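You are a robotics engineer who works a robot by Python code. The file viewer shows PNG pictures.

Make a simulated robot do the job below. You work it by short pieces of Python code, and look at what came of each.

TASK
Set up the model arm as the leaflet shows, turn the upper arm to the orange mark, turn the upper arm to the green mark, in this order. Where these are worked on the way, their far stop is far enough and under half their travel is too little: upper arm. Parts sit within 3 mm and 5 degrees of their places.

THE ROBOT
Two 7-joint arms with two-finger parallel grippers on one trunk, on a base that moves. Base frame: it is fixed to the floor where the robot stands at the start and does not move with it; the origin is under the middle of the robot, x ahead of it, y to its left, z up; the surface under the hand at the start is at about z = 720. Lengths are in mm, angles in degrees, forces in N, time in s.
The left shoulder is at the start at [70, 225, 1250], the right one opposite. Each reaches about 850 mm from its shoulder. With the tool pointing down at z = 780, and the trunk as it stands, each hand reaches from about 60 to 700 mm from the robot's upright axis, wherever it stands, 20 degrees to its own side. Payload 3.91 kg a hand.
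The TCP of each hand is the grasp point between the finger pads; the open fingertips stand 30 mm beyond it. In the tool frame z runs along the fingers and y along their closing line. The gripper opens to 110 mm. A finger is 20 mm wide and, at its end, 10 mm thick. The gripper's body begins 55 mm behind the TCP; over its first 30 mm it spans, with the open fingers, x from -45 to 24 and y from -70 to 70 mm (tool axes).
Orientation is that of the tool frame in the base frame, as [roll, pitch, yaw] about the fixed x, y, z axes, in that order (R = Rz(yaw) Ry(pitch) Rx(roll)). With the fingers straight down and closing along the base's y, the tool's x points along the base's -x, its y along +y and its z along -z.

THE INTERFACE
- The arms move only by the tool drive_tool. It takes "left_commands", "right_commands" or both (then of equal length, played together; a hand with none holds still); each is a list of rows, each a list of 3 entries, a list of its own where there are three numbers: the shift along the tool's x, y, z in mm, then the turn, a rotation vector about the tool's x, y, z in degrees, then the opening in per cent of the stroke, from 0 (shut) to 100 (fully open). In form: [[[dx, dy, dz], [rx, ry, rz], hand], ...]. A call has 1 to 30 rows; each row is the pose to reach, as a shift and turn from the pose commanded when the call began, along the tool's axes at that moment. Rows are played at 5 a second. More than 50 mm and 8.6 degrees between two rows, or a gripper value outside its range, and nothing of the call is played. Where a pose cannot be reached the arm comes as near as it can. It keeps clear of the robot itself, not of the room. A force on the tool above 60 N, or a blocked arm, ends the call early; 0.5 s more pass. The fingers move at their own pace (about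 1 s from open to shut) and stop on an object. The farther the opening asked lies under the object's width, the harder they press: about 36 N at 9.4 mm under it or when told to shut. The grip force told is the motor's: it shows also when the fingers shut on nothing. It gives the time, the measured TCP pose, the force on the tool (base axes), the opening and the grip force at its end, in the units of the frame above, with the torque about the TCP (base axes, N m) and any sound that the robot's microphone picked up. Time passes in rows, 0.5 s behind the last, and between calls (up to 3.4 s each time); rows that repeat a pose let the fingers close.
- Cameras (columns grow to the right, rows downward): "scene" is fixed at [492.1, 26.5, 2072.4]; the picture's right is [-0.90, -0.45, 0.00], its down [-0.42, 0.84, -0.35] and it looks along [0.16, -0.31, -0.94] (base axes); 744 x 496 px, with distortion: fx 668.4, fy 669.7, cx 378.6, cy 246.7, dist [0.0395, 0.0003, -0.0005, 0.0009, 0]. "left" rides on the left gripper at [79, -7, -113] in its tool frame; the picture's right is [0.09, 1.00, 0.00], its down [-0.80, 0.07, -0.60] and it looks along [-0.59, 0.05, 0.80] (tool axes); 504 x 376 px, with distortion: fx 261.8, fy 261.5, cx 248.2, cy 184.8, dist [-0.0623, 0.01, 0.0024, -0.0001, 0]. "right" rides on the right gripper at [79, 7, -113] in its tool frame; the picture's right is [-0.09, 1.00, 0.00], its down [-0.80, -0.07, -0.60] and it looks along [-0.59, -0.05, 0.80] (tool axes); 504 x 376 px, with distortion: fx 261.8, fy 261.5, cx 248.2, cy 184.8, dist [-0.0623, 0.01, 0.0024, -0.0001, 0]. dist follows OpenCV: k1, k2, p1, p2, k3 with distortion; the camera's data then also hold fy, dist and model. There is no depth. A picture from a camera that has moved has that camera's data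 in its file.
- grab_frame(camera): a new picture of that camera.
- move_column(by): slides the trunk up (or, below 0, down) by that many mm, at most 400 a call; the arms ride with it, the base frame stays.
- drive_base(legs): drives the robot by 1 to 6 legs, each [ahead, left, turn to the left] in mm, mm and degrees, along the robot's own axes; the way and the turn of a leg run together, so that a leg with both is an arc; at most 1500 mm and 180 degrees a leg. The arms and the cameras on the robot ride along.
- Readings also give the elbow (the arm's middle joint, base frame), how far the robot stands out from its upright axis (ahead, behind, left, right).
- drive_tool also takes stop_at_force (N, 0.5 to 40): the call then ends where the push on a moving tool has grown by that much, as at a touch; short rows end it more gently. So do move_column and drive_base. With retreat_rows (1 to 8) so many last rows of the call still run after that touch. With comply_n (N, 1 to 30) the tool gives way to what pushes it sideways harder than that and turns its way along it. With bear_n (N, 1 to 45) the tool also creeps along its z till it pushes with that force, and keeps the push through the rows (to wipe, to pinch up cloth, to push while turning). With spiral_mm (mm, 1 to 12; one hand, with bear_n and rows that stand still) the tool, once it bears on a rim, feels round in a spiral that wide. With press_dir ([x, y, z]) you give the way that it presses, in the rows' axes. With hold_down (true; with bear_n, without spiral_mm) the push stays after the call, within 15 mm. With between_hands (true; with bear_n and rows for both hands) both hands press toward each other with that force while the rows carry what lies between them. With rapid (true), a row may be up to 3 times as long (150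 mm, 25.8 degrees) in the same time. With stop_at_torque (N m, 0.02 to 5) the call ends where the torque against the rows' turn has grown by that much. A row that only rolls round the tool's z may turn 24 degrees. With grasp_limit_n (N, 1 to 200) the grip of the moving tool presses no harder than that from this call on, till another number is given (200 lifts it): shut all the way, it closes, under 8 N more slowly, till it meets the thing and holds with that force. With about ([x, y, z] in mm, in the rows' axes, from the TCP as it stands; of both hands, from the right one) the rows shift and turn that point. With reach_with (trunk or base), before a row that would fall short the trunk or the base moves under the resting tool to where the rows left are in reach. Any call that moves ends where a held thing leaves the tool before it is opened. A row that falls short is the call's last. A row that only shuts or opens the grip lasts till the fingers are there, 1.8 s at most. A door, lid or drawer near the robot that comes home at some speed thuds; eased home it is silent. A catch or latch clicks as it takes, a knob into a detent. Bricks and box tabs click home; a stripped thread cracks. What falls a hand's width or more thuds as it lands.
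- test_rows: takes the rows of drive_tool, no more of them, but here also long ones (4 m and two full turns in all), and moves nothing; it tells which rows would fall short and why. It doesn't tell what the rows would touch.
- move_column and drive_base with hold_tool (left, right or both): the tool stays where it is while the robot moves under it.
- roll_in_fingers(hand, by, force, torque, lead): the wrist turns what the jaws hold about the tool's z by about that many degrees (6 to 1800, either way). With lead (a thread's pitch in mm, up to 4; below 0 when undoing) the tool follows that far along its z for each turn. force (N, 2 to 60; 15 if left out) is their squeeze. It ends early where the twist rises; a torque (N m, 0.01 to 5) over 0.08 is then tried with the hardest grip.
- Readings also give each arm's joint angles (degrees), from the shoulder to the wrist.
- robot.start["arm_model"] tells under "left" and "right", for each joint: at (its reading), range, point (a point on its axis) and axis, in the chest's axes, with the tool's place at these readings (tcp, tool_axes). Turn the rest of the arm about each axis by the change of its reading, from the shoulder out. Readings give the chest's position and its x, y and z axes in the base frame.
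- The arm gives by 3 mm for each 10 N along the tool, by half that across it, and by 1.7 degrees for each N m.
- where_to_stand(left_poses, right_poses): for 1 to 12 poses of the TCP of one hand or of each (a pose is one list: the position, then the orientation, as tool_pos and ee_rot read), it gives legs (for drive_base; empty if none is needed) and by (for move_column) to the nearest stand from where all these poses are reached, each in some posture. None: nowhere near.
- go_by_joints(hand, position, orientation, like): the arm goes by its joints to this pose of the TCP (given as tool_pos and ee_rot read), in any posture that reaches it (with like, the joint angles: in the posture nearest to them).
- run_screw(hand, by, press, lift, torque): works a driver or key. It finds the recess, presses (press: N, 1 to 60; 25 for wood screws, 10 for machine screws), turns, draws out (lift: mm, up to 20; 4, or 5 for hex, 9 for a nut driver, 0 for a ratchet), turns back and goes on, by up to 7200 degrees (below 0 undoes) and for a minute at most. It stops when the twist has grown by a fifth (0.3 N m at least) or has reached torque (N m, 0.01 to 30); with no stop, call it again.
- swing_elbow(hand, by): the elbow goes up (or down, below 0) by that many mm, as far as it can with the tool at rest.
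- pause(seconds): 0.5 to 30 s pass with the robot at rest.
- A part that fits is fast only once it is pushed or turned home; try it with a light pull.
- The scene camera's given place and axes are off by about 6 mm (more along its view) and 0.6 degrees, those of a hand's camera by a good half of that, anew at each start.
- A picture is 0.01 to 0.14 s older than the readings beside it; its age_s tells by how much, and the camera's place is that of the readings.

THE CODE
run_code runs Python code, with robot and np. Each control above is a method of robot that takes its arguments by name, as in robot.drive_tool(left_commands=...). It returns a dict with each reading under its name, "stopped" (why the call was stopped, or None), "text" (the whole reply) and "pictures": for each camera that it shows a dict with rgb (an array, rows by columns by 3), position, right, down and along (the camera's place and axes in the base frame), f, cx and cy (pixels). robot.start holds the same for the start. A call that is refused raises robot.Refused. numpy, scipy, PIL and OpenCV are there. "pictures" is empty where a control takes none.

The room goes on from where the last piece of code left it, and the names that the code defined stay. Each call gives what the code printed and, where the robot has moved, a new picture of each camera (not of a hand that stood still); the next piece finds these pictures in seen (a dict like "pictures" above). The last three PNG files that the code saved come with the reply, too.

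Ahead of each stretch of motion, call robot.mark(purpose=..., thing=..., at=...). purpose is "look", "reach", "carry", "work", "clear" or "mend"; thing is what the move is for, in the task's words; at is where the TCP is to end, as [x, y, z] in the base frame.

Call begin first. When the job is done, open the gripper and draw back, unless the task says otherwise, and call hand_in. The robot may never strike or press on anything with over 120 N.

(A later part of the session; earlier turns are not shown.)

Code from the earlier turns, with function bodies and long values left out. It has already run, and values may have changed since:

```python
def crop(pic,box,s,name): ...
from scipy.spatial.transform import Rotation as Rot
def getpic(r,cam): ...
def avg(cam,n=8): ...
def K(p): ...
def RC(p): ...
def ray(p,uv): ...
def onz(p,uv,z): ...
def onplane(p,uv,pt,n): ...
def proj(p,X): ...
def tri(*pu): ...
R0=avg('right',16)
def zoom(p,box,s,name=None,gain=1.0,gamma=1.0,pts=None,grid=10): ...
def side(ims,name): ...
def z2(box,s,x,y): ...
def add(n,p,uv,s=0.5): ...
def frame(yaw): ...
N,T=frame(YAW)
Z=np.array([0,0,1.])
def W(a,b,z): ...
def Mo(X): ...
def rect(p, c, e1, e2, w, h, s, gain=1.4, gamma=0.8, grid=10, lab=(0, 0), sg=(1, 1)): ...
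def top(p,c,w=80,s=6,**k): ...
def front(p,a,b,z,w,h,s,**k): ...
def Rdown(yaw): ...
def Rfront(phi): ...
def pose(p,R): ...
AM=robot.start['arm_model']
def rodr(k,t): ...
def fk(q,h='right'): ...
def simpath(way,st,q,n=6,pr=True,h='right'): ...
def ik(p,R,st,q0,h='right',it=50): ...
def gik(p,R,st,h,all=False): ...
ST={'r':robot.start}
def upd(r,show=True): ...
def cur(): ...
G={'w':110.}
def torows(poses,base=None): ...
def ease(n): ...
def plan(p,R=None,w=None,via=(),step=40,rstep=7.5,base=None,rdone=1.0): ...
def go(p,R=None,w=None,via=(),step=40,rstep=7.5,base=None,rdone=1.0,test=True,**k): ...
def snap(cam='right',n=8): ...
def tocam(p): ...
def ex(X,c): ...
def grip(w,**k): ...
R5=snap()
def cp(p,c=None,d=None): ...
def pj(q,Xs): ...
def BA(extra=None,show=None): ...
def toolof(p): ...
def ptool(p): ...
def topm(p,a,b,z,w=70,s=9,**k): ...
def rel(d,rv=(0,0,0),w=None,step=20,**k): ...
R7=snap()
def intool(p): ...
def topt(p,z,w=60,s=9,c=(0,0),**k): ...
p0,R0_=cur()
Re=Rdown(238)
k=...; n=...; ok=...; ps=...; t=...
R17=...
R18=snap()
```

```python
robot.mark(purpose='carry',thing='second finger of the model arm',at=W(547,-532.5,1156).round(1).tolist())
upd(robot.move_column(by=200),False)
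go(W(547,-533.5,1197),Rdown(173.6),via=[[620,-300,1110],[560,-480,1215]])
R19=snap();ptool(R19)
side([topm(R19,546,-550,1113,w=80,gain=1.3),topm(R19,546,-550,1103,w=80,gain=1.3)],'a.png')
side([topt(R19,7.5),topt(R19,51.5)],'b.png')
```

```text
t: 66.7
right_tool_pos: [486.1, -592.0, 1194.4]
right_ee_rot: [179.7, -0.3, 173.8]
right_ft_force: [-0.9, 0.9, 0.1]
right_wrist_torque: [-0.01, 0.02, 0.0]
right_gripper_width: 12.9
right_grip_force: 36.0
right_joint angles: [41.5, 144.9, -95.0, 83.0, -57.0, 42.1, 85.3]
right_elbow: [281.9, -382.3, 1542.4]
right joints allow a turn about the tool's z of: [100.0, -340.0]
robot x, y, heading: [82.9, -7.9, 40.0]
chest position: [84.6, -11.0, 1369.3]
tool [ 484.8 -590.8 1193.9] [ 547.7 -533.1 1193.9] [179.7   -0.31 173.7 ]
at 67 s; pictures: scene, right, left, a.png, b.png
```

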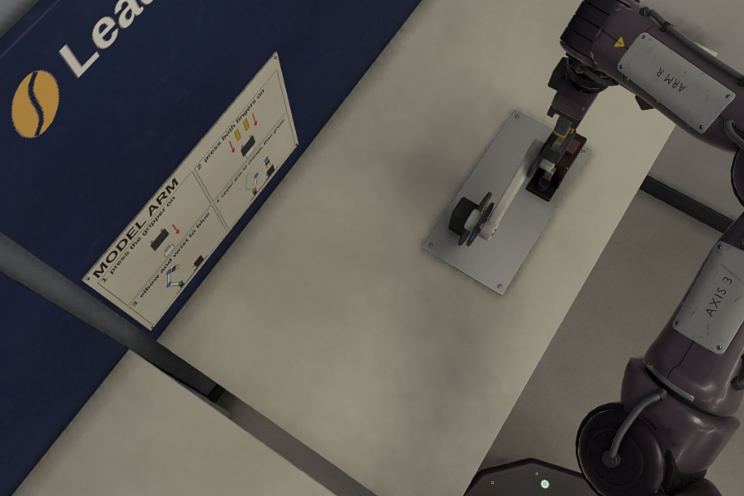

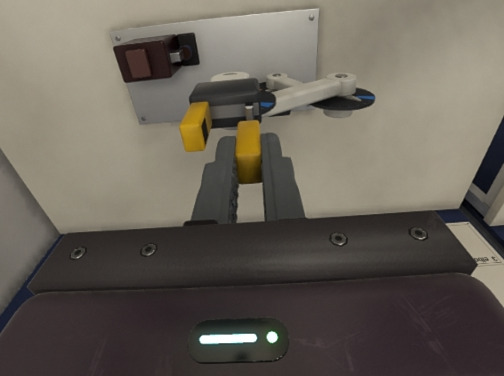

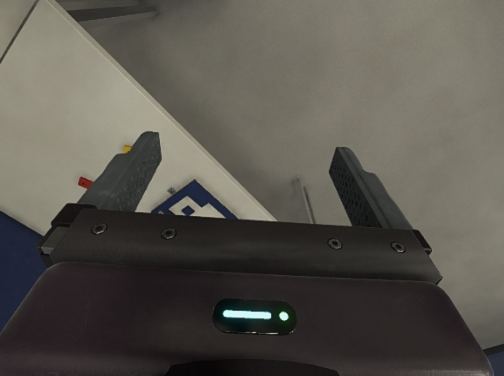

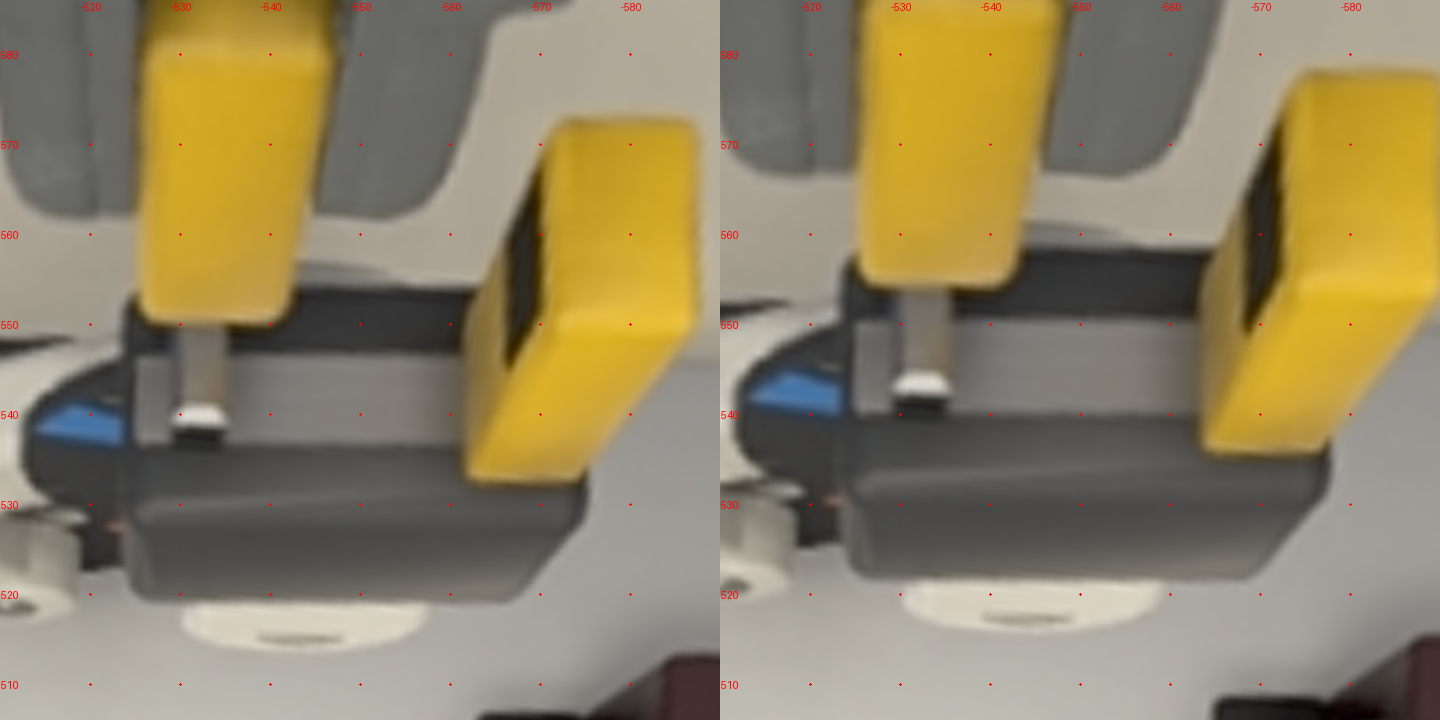

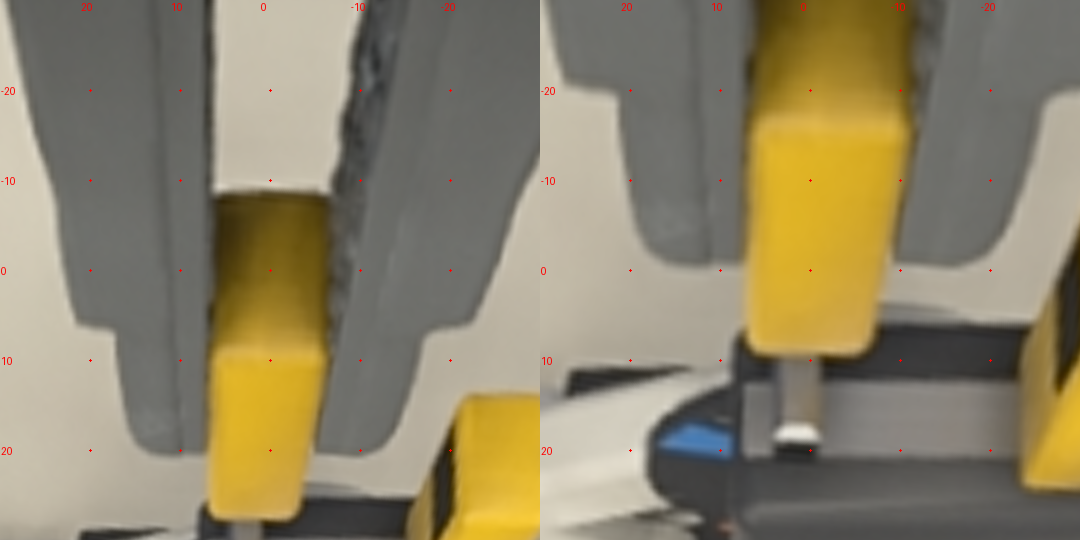

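```python
t,R=toolof(R19);ft=np.array([.3,-.1,51.5])
d=R.inv().apply(W(545.1,-532.1,1117)-t)-ft;print(d)
rel(d,step=10)
R20=snap();ptool(R20);t,R=toolof(R20);print('foot',Mo(t+R.apply(ft)))
side([topm(R20,546,-550,1103,w=80,gain=1.3),topm(R20,546,-550,1147,w=80,gain=1.3)],'a.png')
```

```text
[ 1.8583809   0.71444781 25.46398931]
t: 68.4
right_tool_pos: [483.7, -590.6, 1168.5]
right_ee_rot: [179.5, 0.0, 173.8]
right_ft_force: [-0.5, 0.7, 0.1]
right_wrist_torque: [-0.02, -0.01, 0.0]
right_gripper_width: 12.9
right_grip_force: 35.7
right_joint angles: [44.7, 144.1, -97.3, 84.2, -55.4, 39.1, 86.4]
right_elbow: [279.6, -391.8, 1532.2]
right joints allow a turn about the tool's z of: [100.0, -340.0]
robot x, y, heading: [82.9, -7.9, 40.0]
chest position: [84.6, -11.4, 1369.3]
tool [ 484.4 -589.7 1170. ] [ 547.2 -532.  1170. ] [179.45   0.18 173.75]
foot [ 547.01997967 -531.60945529 1118.48474155]
at 68 s; pictures: scene, right, a.png
```

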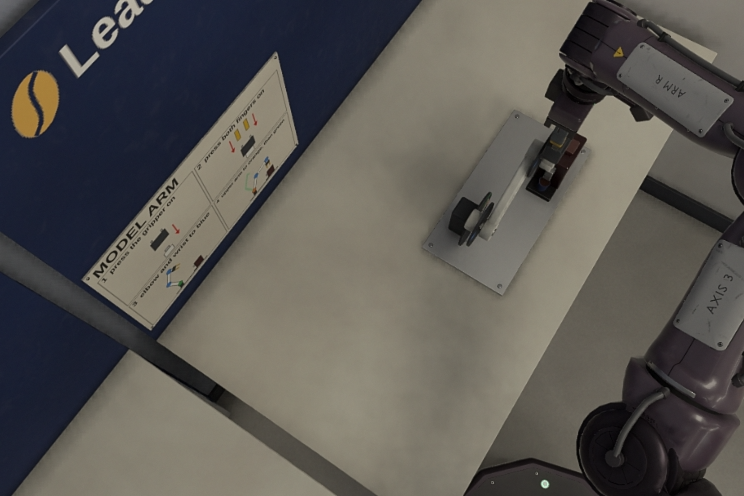

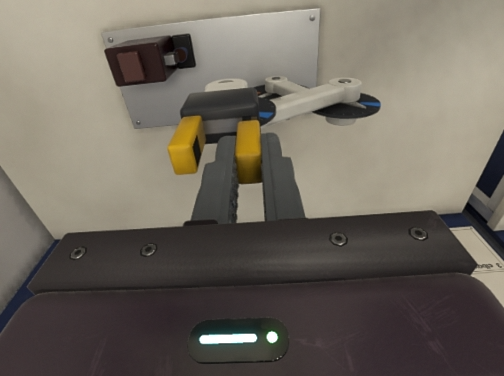

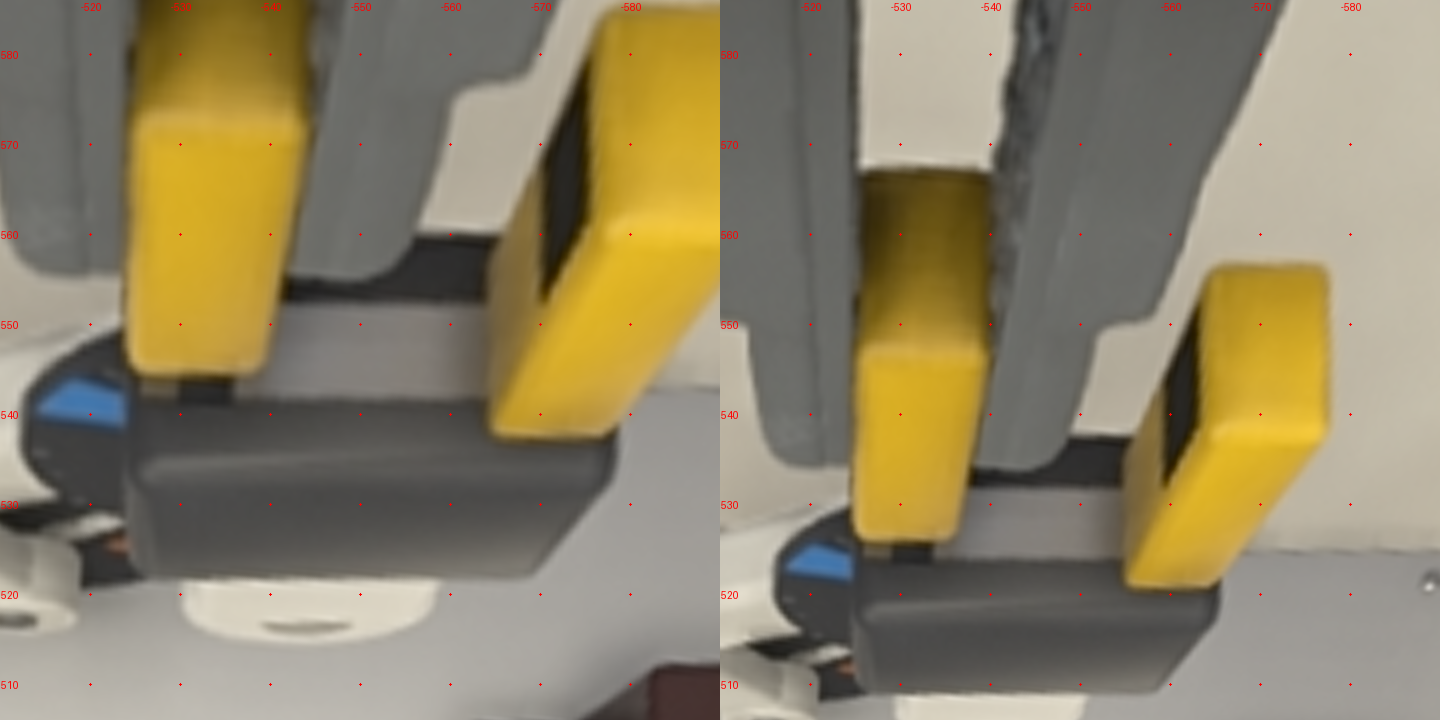

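```python
robot.mark(purpose='work',thing='press the second finger on',at=[484,-592,1155])
upd(robot.drive_tool(right_commands=[[[.1,-1.1,z],[0,0,0],0] for z in np.arange(2,18,1.5).tolist()],stop_at_force=8))
R21=snap();ptool(R21);t,R=toolof(R21);print('foot',Mo(t+R.apply(ft)))
side([topm(R21,546,-550,1103,w=80,gain=1.3),topm(R21,546,-550,1147,w=80,gain=1.3)],'a.png')
```

```text
t: 71.3
right_tool_pos: [482.4, -590.9, 1157.1]
right_ee_rot: [-180.0, -0.3, 173.8]
right_ft_force: [-1.2, 1.8, 1.8]
right_wrist_torque: [-0.07, 0.13, 0.02]
right_gripper_width: 12.9
right_grip_force: 36.1
right_joint angles: [45.8, 143.1, -98.6, 84.1, -54.6, 37.4, 86.7]
right_elbow: [281.5, -392.3, 1525.4]
right joints allow a turn about the tool's z of: [100.0, -340.0]
robot x, y, heading: [82.9, -7.9, 40.0]
chest position: [84.4, -10.1, 1368.8]
heard: snap
stopped in row 11 (right hand): the force on the tool changed by as much as was asked; the commanded pose now lies on the row's line, as far along as the tool got
tool [ 481.7 -590.1 1157.3] [ 544.4 -532.7 1157.3] [-179.99   -0.41  173.75]
foot [ 543.77416671 -532.79253162 1105.84315446]
at 71 s; pictures: scene, right, a.png
```

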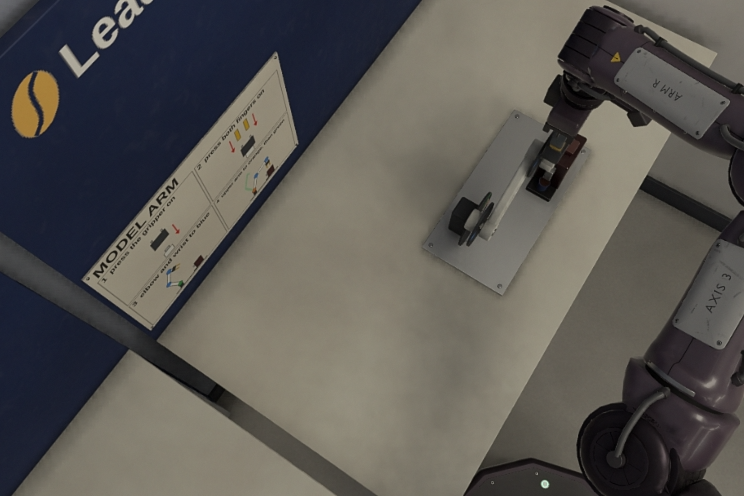

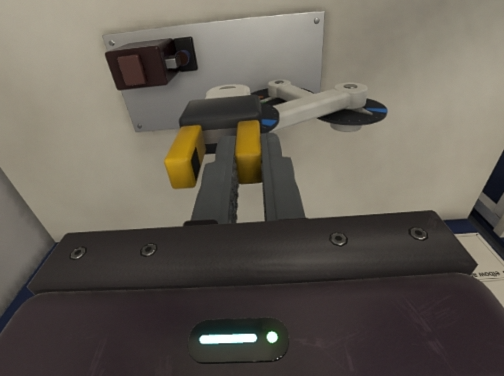

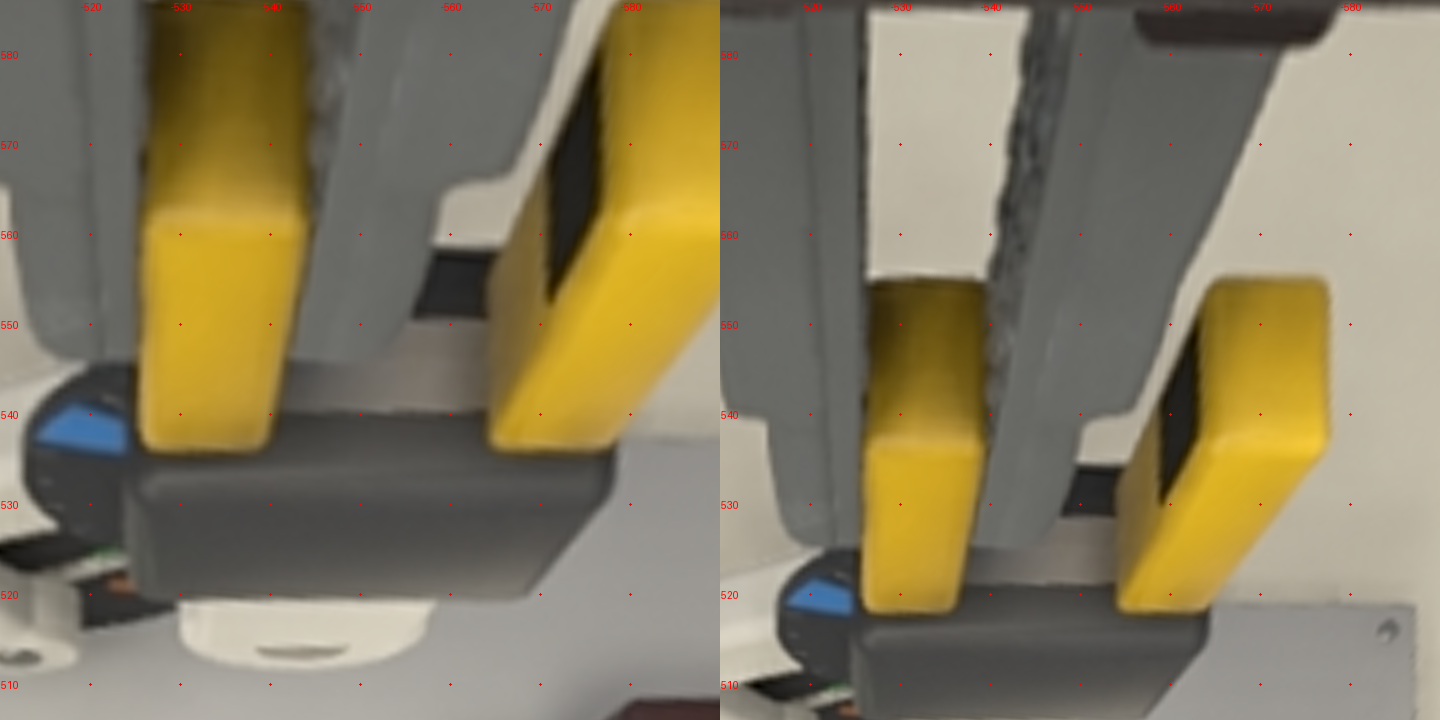

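```python
upd(robot.drive_tool(right_commands=[[[0,0,-2.7*z],[0,0,0],0] for z in (.35,.7,1,1,1)]))
R22=snap();ptool(R22)
side([front(R5,560,-551,1029,130,130,5,gain=1.3),front(R0,592,-412,949,130,130,5,gain=1.3)],'a.png')
side([front(R7,592,-412,949,130,130,5,gain=1.3),front(R0,623,-484,797,130,130,5,gain=1.3)],'b.png')
side([zoom(p,(160,80,290,195),5,gain=1.4) for p in (R21,R22)],'c.png')
```

```text
t: 72.3
right_tool_pos: [482.4, -591.1, 1157.2]
right_ee_rot: [179.9, -0.3, 173.8]
right_ft_force: [-2.7, -0.2, -6.3]
right_mean force: [-2.6, -0.14, -5.78]
right_wrist_torque: [-0.11, 0.24, 0.01]
right_gripper_width: 12.9
right_grip_force: 36.1
right_joint angles: [45.7, 143.3, -98.5, 84.5, -54.7, 37.4, 86.8]
right_elbow: [277.4, -394.7, 1525.8]
right joints allow a turn about the tool's z of: [100.0, -340.0]
robot x, y, heading: [82.8, -7.9, 40.0]
chest position: [84.8, -13.0, 1369.8]
tool [ 481.7 -590.2 1157.4] [ 544.5 -532.9 1157.4] [179.89  -0.41 173.75]
at 72 s; pictures: scene, a.png, b.png, c.png
```

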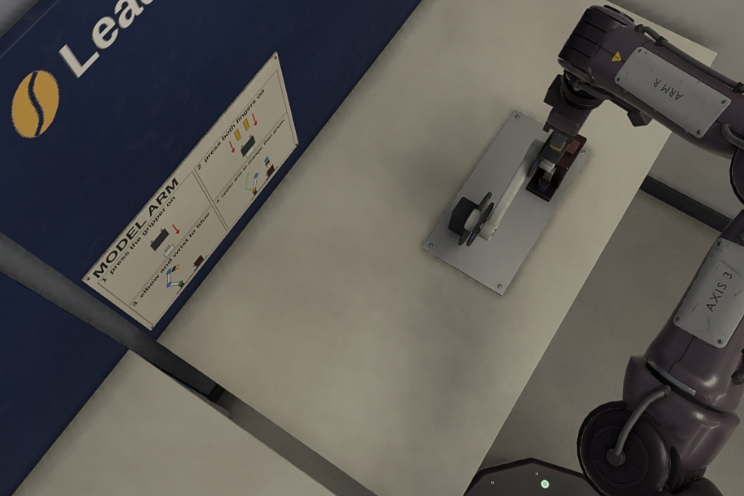

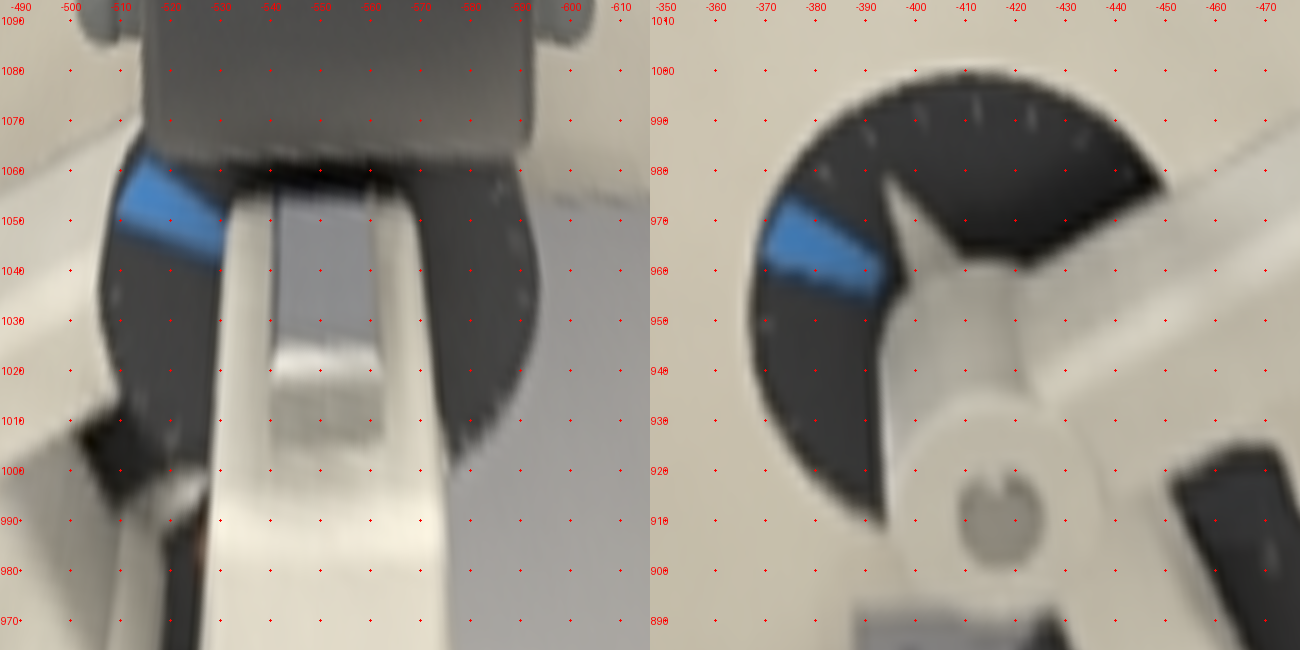

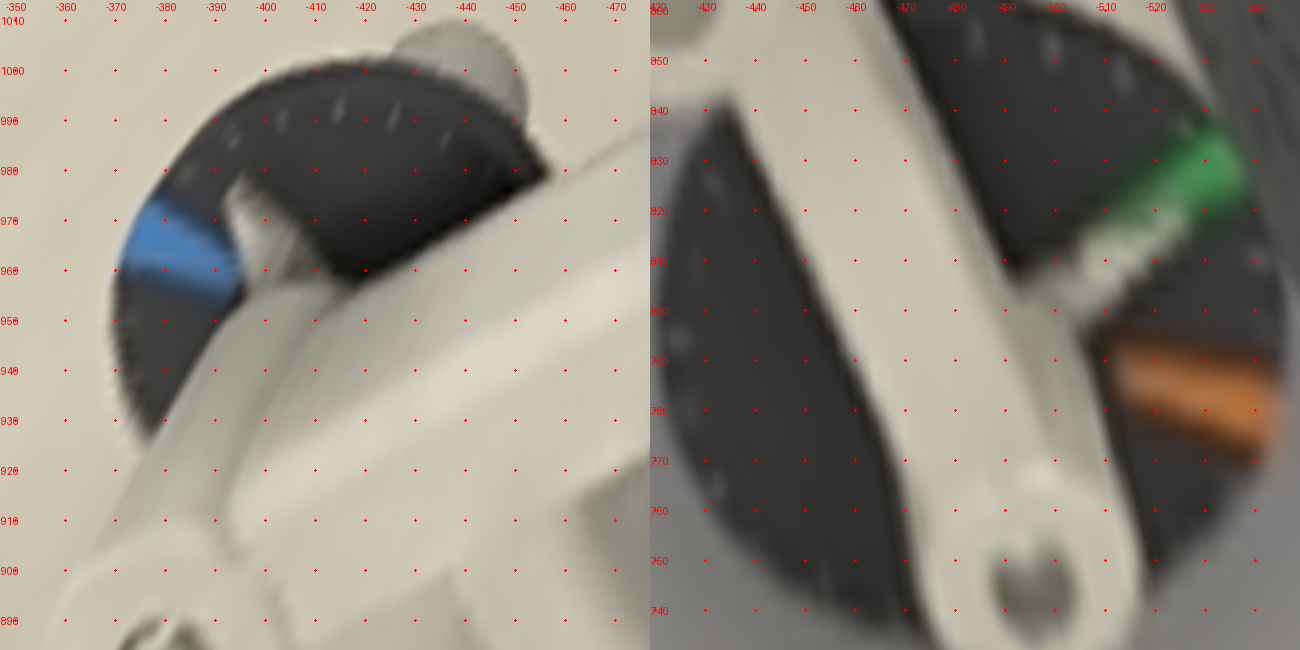

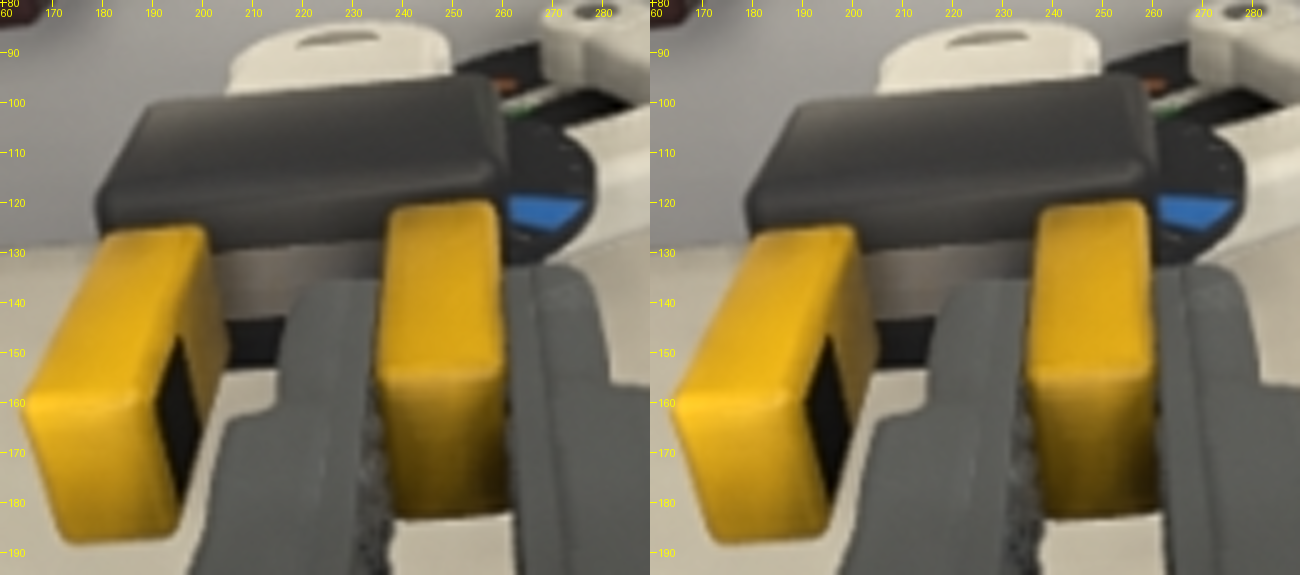

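```python
def dirv(phi): return -T*np.cos(np.radians(phi))+Z*np.sin(np.radians(phi))
SH=W(0,-483.9,796.8);L1=168;L2=160.5
def elbowp(u): return SH+L1*dirv(u)
def wristp(u,f): return elbowp(u)+L2*dirv(f)
q0=np.array(ST['r']['right_joint angles']);st0=np.array([84,-9,40,1370.])
def tool_of(q,st):
    Rb=rodr([0,0,1],np.radians(st[2]));t,Rt,pts,_=fk(q);c=np.array([st[0],st[1],st[3]]);return Rb@t+c,Rb@Rt,pts@Rb.T+c
def Rp(pitch): return Rot.from_rotvec(-T*np.radians(pitch))*Rdown(173.6)
print(Rp(90).as_matrix().round(2),Rfront(-90).as_matrix().round(2))
for hold,pit,st1 in [(W(545,-533,1215),0,(20,-170,-30,1370)),(W(490,-560,1215),0,(10,-150,-35,1370))]:
    print('---',st1);st1=np.array(st1,float)
    q,e,pts=ik(hold,Rp(pit),st0,q0);print(q.round(),round(e))
    for s in np.linspace(0,1,7)[1:]:
        q,e,pts=ik(hold,Rp(pit),st0+(st1-st0)*s,q);print(q.round(),round(e),pts[3].round())
    pre=wristp(115.3,30)+430*N
    sol=gik(pre,Rfront(-90),st1,'right',True);print(sol[:5])
    qe=ik(pre,Rfront(-90),st1,[20,25,-30,100,0,0,30])[0];print(qe.round())
    for s in np.linspace(0,1,9):
        t,Rt,pts=tool_of(q+(qe-q)*s,st1);print('   ',Mo(t).round(),Mo(Rt[:,2]).round(2),Mo(pts[3]).round())
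    simpath([('w0',wristp(115.3,30)+523*N,Rfront(-90)),('w1',wristp(115.3,65)+523*N,Rfront(-210)),('e0',elbowp(115.3)+555*N,Rfront(-205)),('e1',elbowp(65)+555*N,Rfront(-255)),('u0',SH+90*dirv(115)+585*N,Rfront(-245)),('u1',SH+90*dirv(65)+585*N,Rfront(-295))],st1,qe)
```

```text
[[ 0.    0.11  0.99]
 [ 0.    0.99 -0.11]
 [-1.    0.    0.  ]] [[ 0.    0.11  0.99]
 [-0.    0.99 -0.11]
 [-1.   -0.    0.  ]]
--- (20, -170, -30, 1370)
[ 38. 147. -94.  84. -56.  45.  86.] 0
[ 32. 141. -72.  94. -61.  39.  95.] 0 [ 236. -436. 1559.]
[ 19. 132. -46.  98. -63.  37. 105.] 0 [ 210. -494. 1556.]
[ -6. 130. -14.  96. -64.  37. 114.] 0 [ 198. -537. 1555.]
[-32. 137.  16.  90. -64.  38. 119.] 0 [ 192. -561. 1550.]
[-57. 147.  52.  74. -80.  31. 113.] 0 [ 190. -590. 1502.]
[-66. 147.  72.  83. -79.  19. 117.] 72 [ 101. -646. 1472.]
[(42, [9, 57, -61, 102, 39, 6, 48], [-123, -625, 1195]), (42, [8, 57, -60, 102, 39, 6, 48], [-124, -624, 1195]), (42, [5, 56, -56, 102, 36, 7, 46], [-130, -618, 1189]), (41, [15, 58, -70, 102, 43, 4, 51], [-111, -637, 1205]), (40, [-12, 44, -29, 104, 18, 11, 35], [-159, -558, 1149])]
[-15.  40. -24. 104.  12.  12.  32.]
    [ 493. -547. 1213.] [ 0.15  0.05 -0.99] [ 173. -631. 1472.]
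    [ 471. -653. 1208.] [ 0.29  0.03 -0.96] [ 106. -665. 1474.]
    [ 430. -737. 1188.] [ 0.41  0.02 -0.91] [  37. -685. 1459.]
    [ 383. -787. 1152.] [ 0.54  0.03 -0.84] [ -27. -692. 1427.]
    [ 347. -800. 1104.] [ 0.67  0.04 -0.74] [ -81. -685. 1379.]
    [ 333. -776. 1053.] [ 0.8   0.06 -0.6 ] [-117. -667. 1321.]
    [ 346. -720. 1016.] [ 0.9   0.06 -0.42] [-133. -638. 1257.]
    [ 382. -642. 1005.] [ 0.98  0.04 -0.22] [-128. -600. 1194.]
    [ 430. -551. 1029.] [1. 0. 0.] [-102. -555. 1139.]
   w0 [  4  32 -31  91   9   8  31] err 0 0 elbow [ -78. -545. 1112.]
   w1 [ -7  11 -14 106  -8  -5 130] err 0 0 elbow [ -74. -438. 1075.]
   e0 [  3   7 -32  74   9  16 125] err 0 0 elbow [ -21. -436. 1073.]
   e1 [  8  -1   9  64 -34  14 153] err 0 0 elbow [  20. -425. 1076.]
   u0 [ 14  -7  -5  42 -20  30 139] err 0 0 elbow [  62. -412. 1086.]
   u1 [ 30  -3  26  15 -49  24 160] err 0 0 elbow [ 111. -475. 1119.]
--- (10, -150, -35, 1370)
[ 59. 147. -89.  72. -84.  29.  63.] 12
[ 43. 144. -77.  94. -68.  35.  85.] 0 [ 188. -443. 1542.]
[ 28. 135. -54. 100. -66.  35.  98.] 0 [ 161. -494. 1552.]
[  2. 129. -21. 100. -65.  35. 109.] 0 [ 145. -538. 1554.]
[-27. 135.  12.  94. -64.  37. 115.] 0 [ 138. -562. 1553.]
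[-50. 147.  42.  80. -72.  36. 113.] 0 [ 133. -580. 1524.]
[-66. 147.  74.  82. -84.  19. 110.] 67 [  49. -631. 1473.]
[(47, [17, 52, -64, 97, 33, 7, 49], [-137, -596, 1183]), (47, [14, 51, -60, 97, 30, 8, 48], [-142, -589, 1177]), (47, [9, 49, -52, 97, 26, 9, 45], [-150, -576, 1167]), (47, [5, 47, -46, 97, 22, 10, 42], [-155, -563, 1157]), (46, [-1, 42, -35, 98, 13, 11, 36], [-163, -536, 1139])]
[ -5.  37. -28.  98.   6.  12.  31.]
    [ 434. -570. 1226.] [ 0.11  0.02 -0.99] [ 119. -622. 1473.]
    [ 402. -683. 1226.] [ 0.26 -0.03 -0.97] [  46. -649. 1478.]
    [ 351. -770. 1210.] [ 0.39 -0.06 -0.92] [ -27. -663. 1463.]
    [ 297. -822. 1172.] [ 0.52 -0.07 -0.85] [ -93. -663. 1428.]
    [ 261. -834. 1116.] [ 0.65 -0.06 -0.75] [-143. -652. 1375.]
    [ 258. -806. 1056.] [ 0.78 -0.04 -0.62] [-171. -631. 1310.]
    [ 292. -745. 1010.] [ 0.9  -0.02 -0.44] [-174. -602. 1242.]
    [ 355. -657.  997.] [ 0.97 -0.01 -0.23] [-151. -567. 1177.]
    [ 430. -551. 1029.] [1. 0. 0.] [-107. -528. 1125.]
   w0 [ 12  27 -35  83   4  10  30] err 0 0 elbow [ -76. -520. 1109.]
   w1 [  1   9 -16  99 -12  -5 130] err 0 0 elbow [ -68. -418. 1073.]
   e0 [  9   4 -35  67   6  17 126] err 0 0 elbow [ -18. -418. 1077.]
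   e1 [ 17  -1   5  53 -35  16 151] err 0 0 elbow [  25. -428. 1089.]
   u0 [ 25  -8  -9  25 -20  35 140] err 0 0 elbow [  82. -419. 1112.]
   u1 [ 40  -2   6   3 -39  36 172] err 18 18 elbow [  94. -469. 1134.]
at 72 s; pictures: none, as the robot has not moved
```

```python
for hold,pit,st1 in [(W(510,-545,1215),15,(30,-140,-5,1370)),(W(490,-545,1215),25,(20,-140,-5,1370))]:
    print('---',st1);st1=np.array(st1,float)
    q,e,pts=ik(hold,Rp(pit),st0,q0);print(q.round(),round(e))
    for s in np.linspace(0,1,7)[1:]:
        q,e,pts=ik(hold,Rp(pit),st0+(st1-st0)*s,q);print(q.round(),round(e),pts[3].round())
    pre=wristp(115.3,30)+430*N
    qe=ik(pre,Rfront(-90),st1,[0,35,-30,100,0,0,30])[0];print(qe.round())
    for s in np.linspace(0,1,9):
        t,Rt,pts=tool_of(q+(qe-q)*s,st1);print('   ',Mo(t).round(),Mo(Rt[:,2]).round(2),Mo(pts[3]).round())
    simpath([('w0',wristp(115.3,30)+523*N,Rfront(-90)),('w1',wristp(115.3,65)+523*N,Rfront(-210)),('e0',elbowp(115.3)+555*N,Rfront(-205)),('e1',elbowp(65)+555*N,Rfront(-255)),('u0',SH+90*dirv(115)+585*N,Rfront(-245)),('u1',SH+90*dirv(65)+585*N,Rfront(-295))],st1,qe)
for hold,pit in [(W(545,-533,1205),0),(W(520,-570,1205),0),(W(500,-590,1205),0),(W(490,-600,1205),10)]:
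    st1=np.array((30,-140,-5,1370.));q,e,pts=ik(hold,Rp(pit),st0,q0);print('--',q.round(),round(e))
    for s in np.linspace(0,1,7)[1:]: q,e,pts=ik(hold,Rp(pit),st0+(st1-st0)*s,q)
    print(q.round(),e);qe=ik(pre,Rfront(-90),st1,[0,35,-30,100,0,0,30])[0]
    print([Mo(tool_of(q+(qe-q)*s,st1)[0]).round().tolist() for s in np.linspace(0,1,9)])
```

```text
--- (30, -140, -5, 1370)
[   9.  145. -129.   94.   39.   41.  133.] 0
[ -15.  143. -116.  101.   53.   32.  143.] 0 [ 397. -321. 1596.]
[ -45.  147. -106.  105.   75.   18.  155.] 0 [ 448. -320. 1545.]
[-54. 147. -97.  97.  84.  15. 161.] 53 [ 426. -382. 1515.]
[ 18. 145. -50. 117. -32.  29. 123.] 0 [ 125. -498. 1600.]
[ 15. 129. -27. 115. -51.  23. 123.] 0 [  96. -579. 1551.]
[ -7. 125.   1. 111. -56.  21. 127.] 0 [  95. -618. 1538.]
[-56.  45.   4. 109.  36.  20.  47.]
    [ 510. -545. 1215.] [ 0.26  0.   -0.97] [ 164. -604. 1538.]
    [ 526. -497. 1162.] [ 0.31  0.26 -0.92] [ 172. -630. 1489.]
    [ 535. -455. 1125.] [ 0.38  0.47 -0.8 ] [ 169. -647. 1437.]
    [ 539. -427. 1101.] [ 0.47  0.62 -0.63] [ 154. -657. 1385.]
    [ 539. -417. 1086.] [ 0.59  0.67 -0.45] [ 128. -657. 1337.]
    [ 533. -428. 1074.] [ 0.73  0.62 -0.27] [  93. -649. 1296.]
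    [ 516. -457. 1060.] [ 0.87  0.48 -0.14] [  51. -632. 1265.]
    [ 483. -501. 1045.] [ 0.96  0.27 -0.05] [   6. -607. 1244.]
    [ 430. -551. 1029.] [ 1. -0.  0.] [ -41. -575. 1235.]
   w0 [-36  44   0 101  25  13  45] err 0 0 elbow [ -50. -567. 1183.]
   w1 [-34  16  16 119  -4   3 142] err 0 0 elbow [ -75. -442. 1121.]
   e0 [-21  12  -2  91   8  19 128] err 0 0 elbow [ -14. -423. 1089.]
   e1 [ -6   0  44  77 -44  15 156] err 0 0 elbow [  59. -381. 1071.]
   u0 [ -4  -3  28  65 -30  26 140] err 0 0 elbow [  75. -362. 1070.]
   u1 [ 16  -3  74  45 -66   1 159] err 0 0 elbow [ 164. -379. 1083.]
--- (20, -140, -5, 1370)
[  13.  145. -139.   97.   51.   33.  132.] 0
[ -11.  141. -125.  105.   63.   23.  138.] 0 [ 384. -336. 1593.]
[ -32.  147. -110.  112.   70.   15.  143.] 0 [ 404. -339. 1579.]
[ -50.  147. -100.  108.   84.    6.  149.] 42 [ 410. -386. 1529.]
[-48. 147. -89. 101.  84.   9. 150.] 99 [ 355. -452. 1530.]
[ 19. 141. -41. 124. -28.  18. 127.] 0 [  58. -542. 1587.]
[  8. 124. -14. 121. -46.  12. 128.] 0 [  40. -618. 1537.]
[-54.  45.   4. 109.  35.  19.  47.]
    [ 490. -545. 1215.] [ 0.42  0.   -0.91] [ 109. -610. 1537.]
    [ 513. -482. 1171.] [ 0.45  0.26 -0.85] [ 133. -634. 1491.]
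    [ 526. -431. 1142.] [ 0.48  0.48 -0.73] [ 143. -650. 1440.]
    [ 533. -397. 1125.] [ 0.54  0.62 -0.56] [ 140. -658. 1386.]
    [ 537. -387. 1113.] [ 0.64  0.67 -0.38] [ 122. -658. 1336.]
    [ 535. -402. 1099.] [ 0.75  0.62 -0.21] [  92. -649. 1292.]
    [ 520. -438. 1080.] [ 0.87  0.48 -0.09] [  51. -633. 1258.]
    [ 487. -490. 1055.] [ 0.97  0.26 -0.02] [   4. -608. 1237.]
    [ 430. -551. 1029.] [1. 0. 0.] [ -45. -576. 1229.]
   w0 [-33  45  -1 100  26  13  45] err 0 0 elbow [ -51. -570. 1181.]
   w1 [-32  17  15 118  -3   2 142] err 0 0 elbow [ -76. -449. 1119.]
   e0 [-19  12  -3  90   9  18 128] err 0 0 elbow [ -15. -424. 1086.]
   e1 [ -5   0  44  76 -44  15 156] err 0 0 elbow [  56. -383. 1070.]
   u0 [ -2  -3  28  63 -30  26 139] err 0 0 elbow [  74. -364. 1070.]
   u1 [ 17  -2  74  43 -65   2 158] err 0 0 elbow [ 159. -384. 1085.]
-- [ 39. 146. -95.  84. -55.  44.  87.] 0
[-33. 136.  18.  92. -63.  36. 123.] 0.0007324434869915419
[[545.0, -533.0, 1205.0], [544.0, -525.0, 1144.0], [539.0, -510.0, 1095.0], [533.0, -494.0, 1061.0], [525.0, -483.0, 1040.0], [514.0, -482.0, 1030.0], [498.0, -494.0, 1027.0], [471.0, -519.0, 1028.0], [430.0, -551.0, 1029.0]]
-- [  39.  145. -101.   79.  -52.   47.   82.] 0
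[-26. 133.  10.  94. -63.  36. 119.] 0.0005281336522156319
[[520.0, -570.0, 1205.0], [524.0, -547.0, 1139.0], [523.0, -519.0, 1088.0], [521.0, -492.0, 1054.0], [517.0, -475.0, 1035.0], [510.0, -471.0, 1027.0], [497.0, -484.0, 1026.0], [472.0, -513.0, 1028.0], [430.0, -551.0, 1029.0]]
-- [  40.  145. -105.   76.  -51.   49.   79.] 0
[-21. 132.   4.  96. -63.  36. 116.] 0.0004134167230026957
[[500.0, -590.0, 1205.0], [509.0, -558.0, 1136.0], [512.0, -521.0, 1085.0], [513.0, -487.0, 1051.0], [512.0, -466.0, 1034.0], [508.0, -461.0, 1028.0], [497.0, -476.0, 1027.0], [473.0, -508.0, 1028.0], [430.0, -551.0, 1029.0]]
-- [  25.  146. -127.   83.   12.   52.  116.] 0
[ -6. 130. -10. 106. -50.  29. 120.] 0.00020720685600686376
[[490.0, -600.0, 1205.0], [508.0, -545.0, 1142.0], [518.0, -492.0, 1098.0], [522.0, -451.0, 1072.0], [523.0, -429.0, 1059.0], [520.0, -430.0, 1052.0], [507.0, -454.0, 1046.0], [479.0, -497.0, 1038.0], [430.0, -551.0, 1029.0]]
at 72 s; pictures: none, as the robot has not moved
```

```python
robot.mark(purpose='clear',thing='second finger of the model arm',at=[483,-591,1210])
grip(26)
print(robot.test_rows(right_commands=[[[0,0,-52],[0,0,0],24]])['text'])
rel([0,0,-52],step=18)
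assert ST['r']['right_tool_pos'][2]>1203
robot.mark(purpose='reach',thing='wrist of the model arm',at=W(523,-551,1029).round(1).tolist())
upd(robot.drive_base(legs=[[-92.6,-112.8,-45]],hold_tool='right'))
R23=snap();L1=snap('left')
ps=plan(W(440,-551,1029),Rfront(-90),60,via=[W(420,-540,1215)],step=30)
print(len(ps),[Mo(x[0]).round().tolist() for x in ps]);print(robot.test_rows(right_commands=torows(ps))['text'])
```

```text
t: 74.3
right_tool_pos: [483.9, -592.6, 1157.4]
right_ee_rot: [179.9, -0.4, 173.9]
right_ft_force: [-0.1, -0.6, -0.6]
right_mean force: [0.03, -0.15, 0.14]
right_wrist_torque: [-0.02, 0.01, 0.01]
right_gripper_width: 26.0
right_grip_force: 0.0
right_joint angles: [45.6, 143.1, -98.4, 84.1, -54.8, 37.7, 86.7]
right_elbow: [279.6, -394.4, 1526.4]
right joints allow a turn about the tool's z of: [100.0, -340.0]
robot x, y, heading: [82.9, -7.9, 40.0]
chest position: [84.2, -10.5, 1369.2]
heard: pop
every row is in reach
t: 75.6
right_tool_pos: [482.3, -591.9, 1211.1]
right_ee_rot: [179.5, 0.0, 173.8]
right_ft_force: [0.1, -0.1, -0.3]
right_wrist_torque: [-0.01, 0.03, 0.01]
right_gripper_width: 26.0
right_grip_force: 0.1
right_joint angles: [40.3, 146.5, -93.7, 83.0, -58.4, 43.9, 84.1]
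right_elbow: [279.9, -379.4, 1552.3]
right joints allow a turn about the tool's z of: [100.0, -260.0]
robot x, y, heading: [82.9, -7.9, 40.0]
chest position: [84.2, -10.5, 1369.2]
t: 82.3
right_tool_pos: [483.4, -593.3, 1211.9]
right_ee_rot: [179.6, -0.1, 173.4]
right_ft_force: [0.0, -0.5, 0.7]
right_wrist_torque: [0.0, -0.01, 0.0]
right_gripper_width: 26.0
right_grip_force: 0.2
right_joint angles: [-29.7, 136.8, 15.4, 94.0, -62.4, 37.8, 124.2]
right_elbow: [189.3, -585.0, 1554.7]
robot x, y, heading: [27.7, -145.3, -5.0]
chest position: [34.5, -143.3, 1370.8]
15 [[540.0, -536.0, 1212.0], [527.0, -536.0, 1211.0], [509.0, -537.0, 1208.0], [491.0, -538.0, 1201.0], [475.0, -540.0, 1190.0], [462.0, -541.0, 1176.0], [453.0, -542.0, 1160.0], [446.0, -544.0, 1142.0], [441.0, -545.0, 1124.0], [439.0, -546.0, 1105.0], [437.0, -548.0, 1086.0], [437.0, -549.0, 1067.0], [438.0, -550.0, 1048.0], [439.0, -551.0, 1035.0], [440.0, -551.0, 1029.0]]
every row is in reach
at 82 s; pictures: scene, right, left
```

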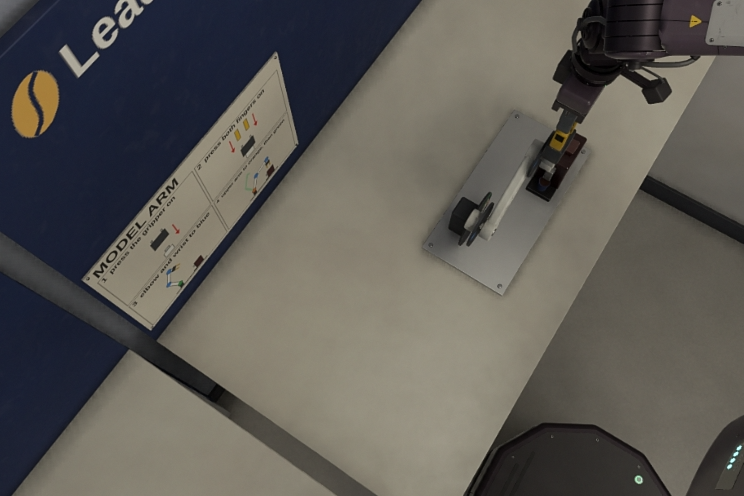

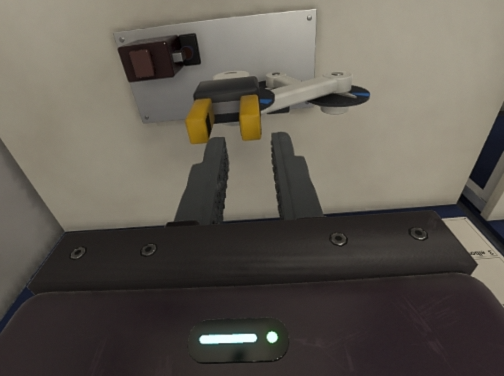

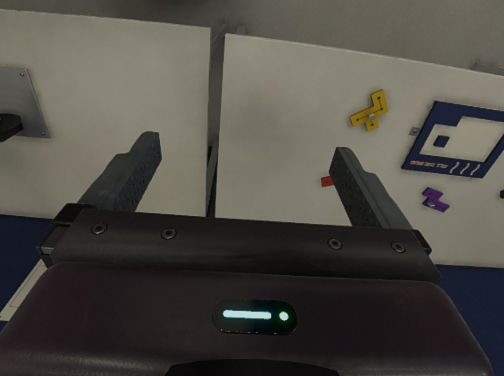

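```python
LP1=L1;L1=168
R23=snap(n=16);ptool(R23)
side([topm(R23,546,-550,1104,w=80,gain=1.3),topm(R23,546,-550,1148,w=80,gain=1.3)],'a.png')
side([topm(R19,546,-550,1104,w=80,gain=1.3),topm(R19,546,-550,1148,w=80,gain=1.3)],'b.png')
zoom(R23,(175,60,285,150),11,'c.png',gain=1.4)
```

```text
tool [ 482.8 -591.5 1212.5] [ 545.7 -534.  1212.5] [179.5   -0.23 173.28]
at 82 s; pictures: a.png, b.png, c.png
```

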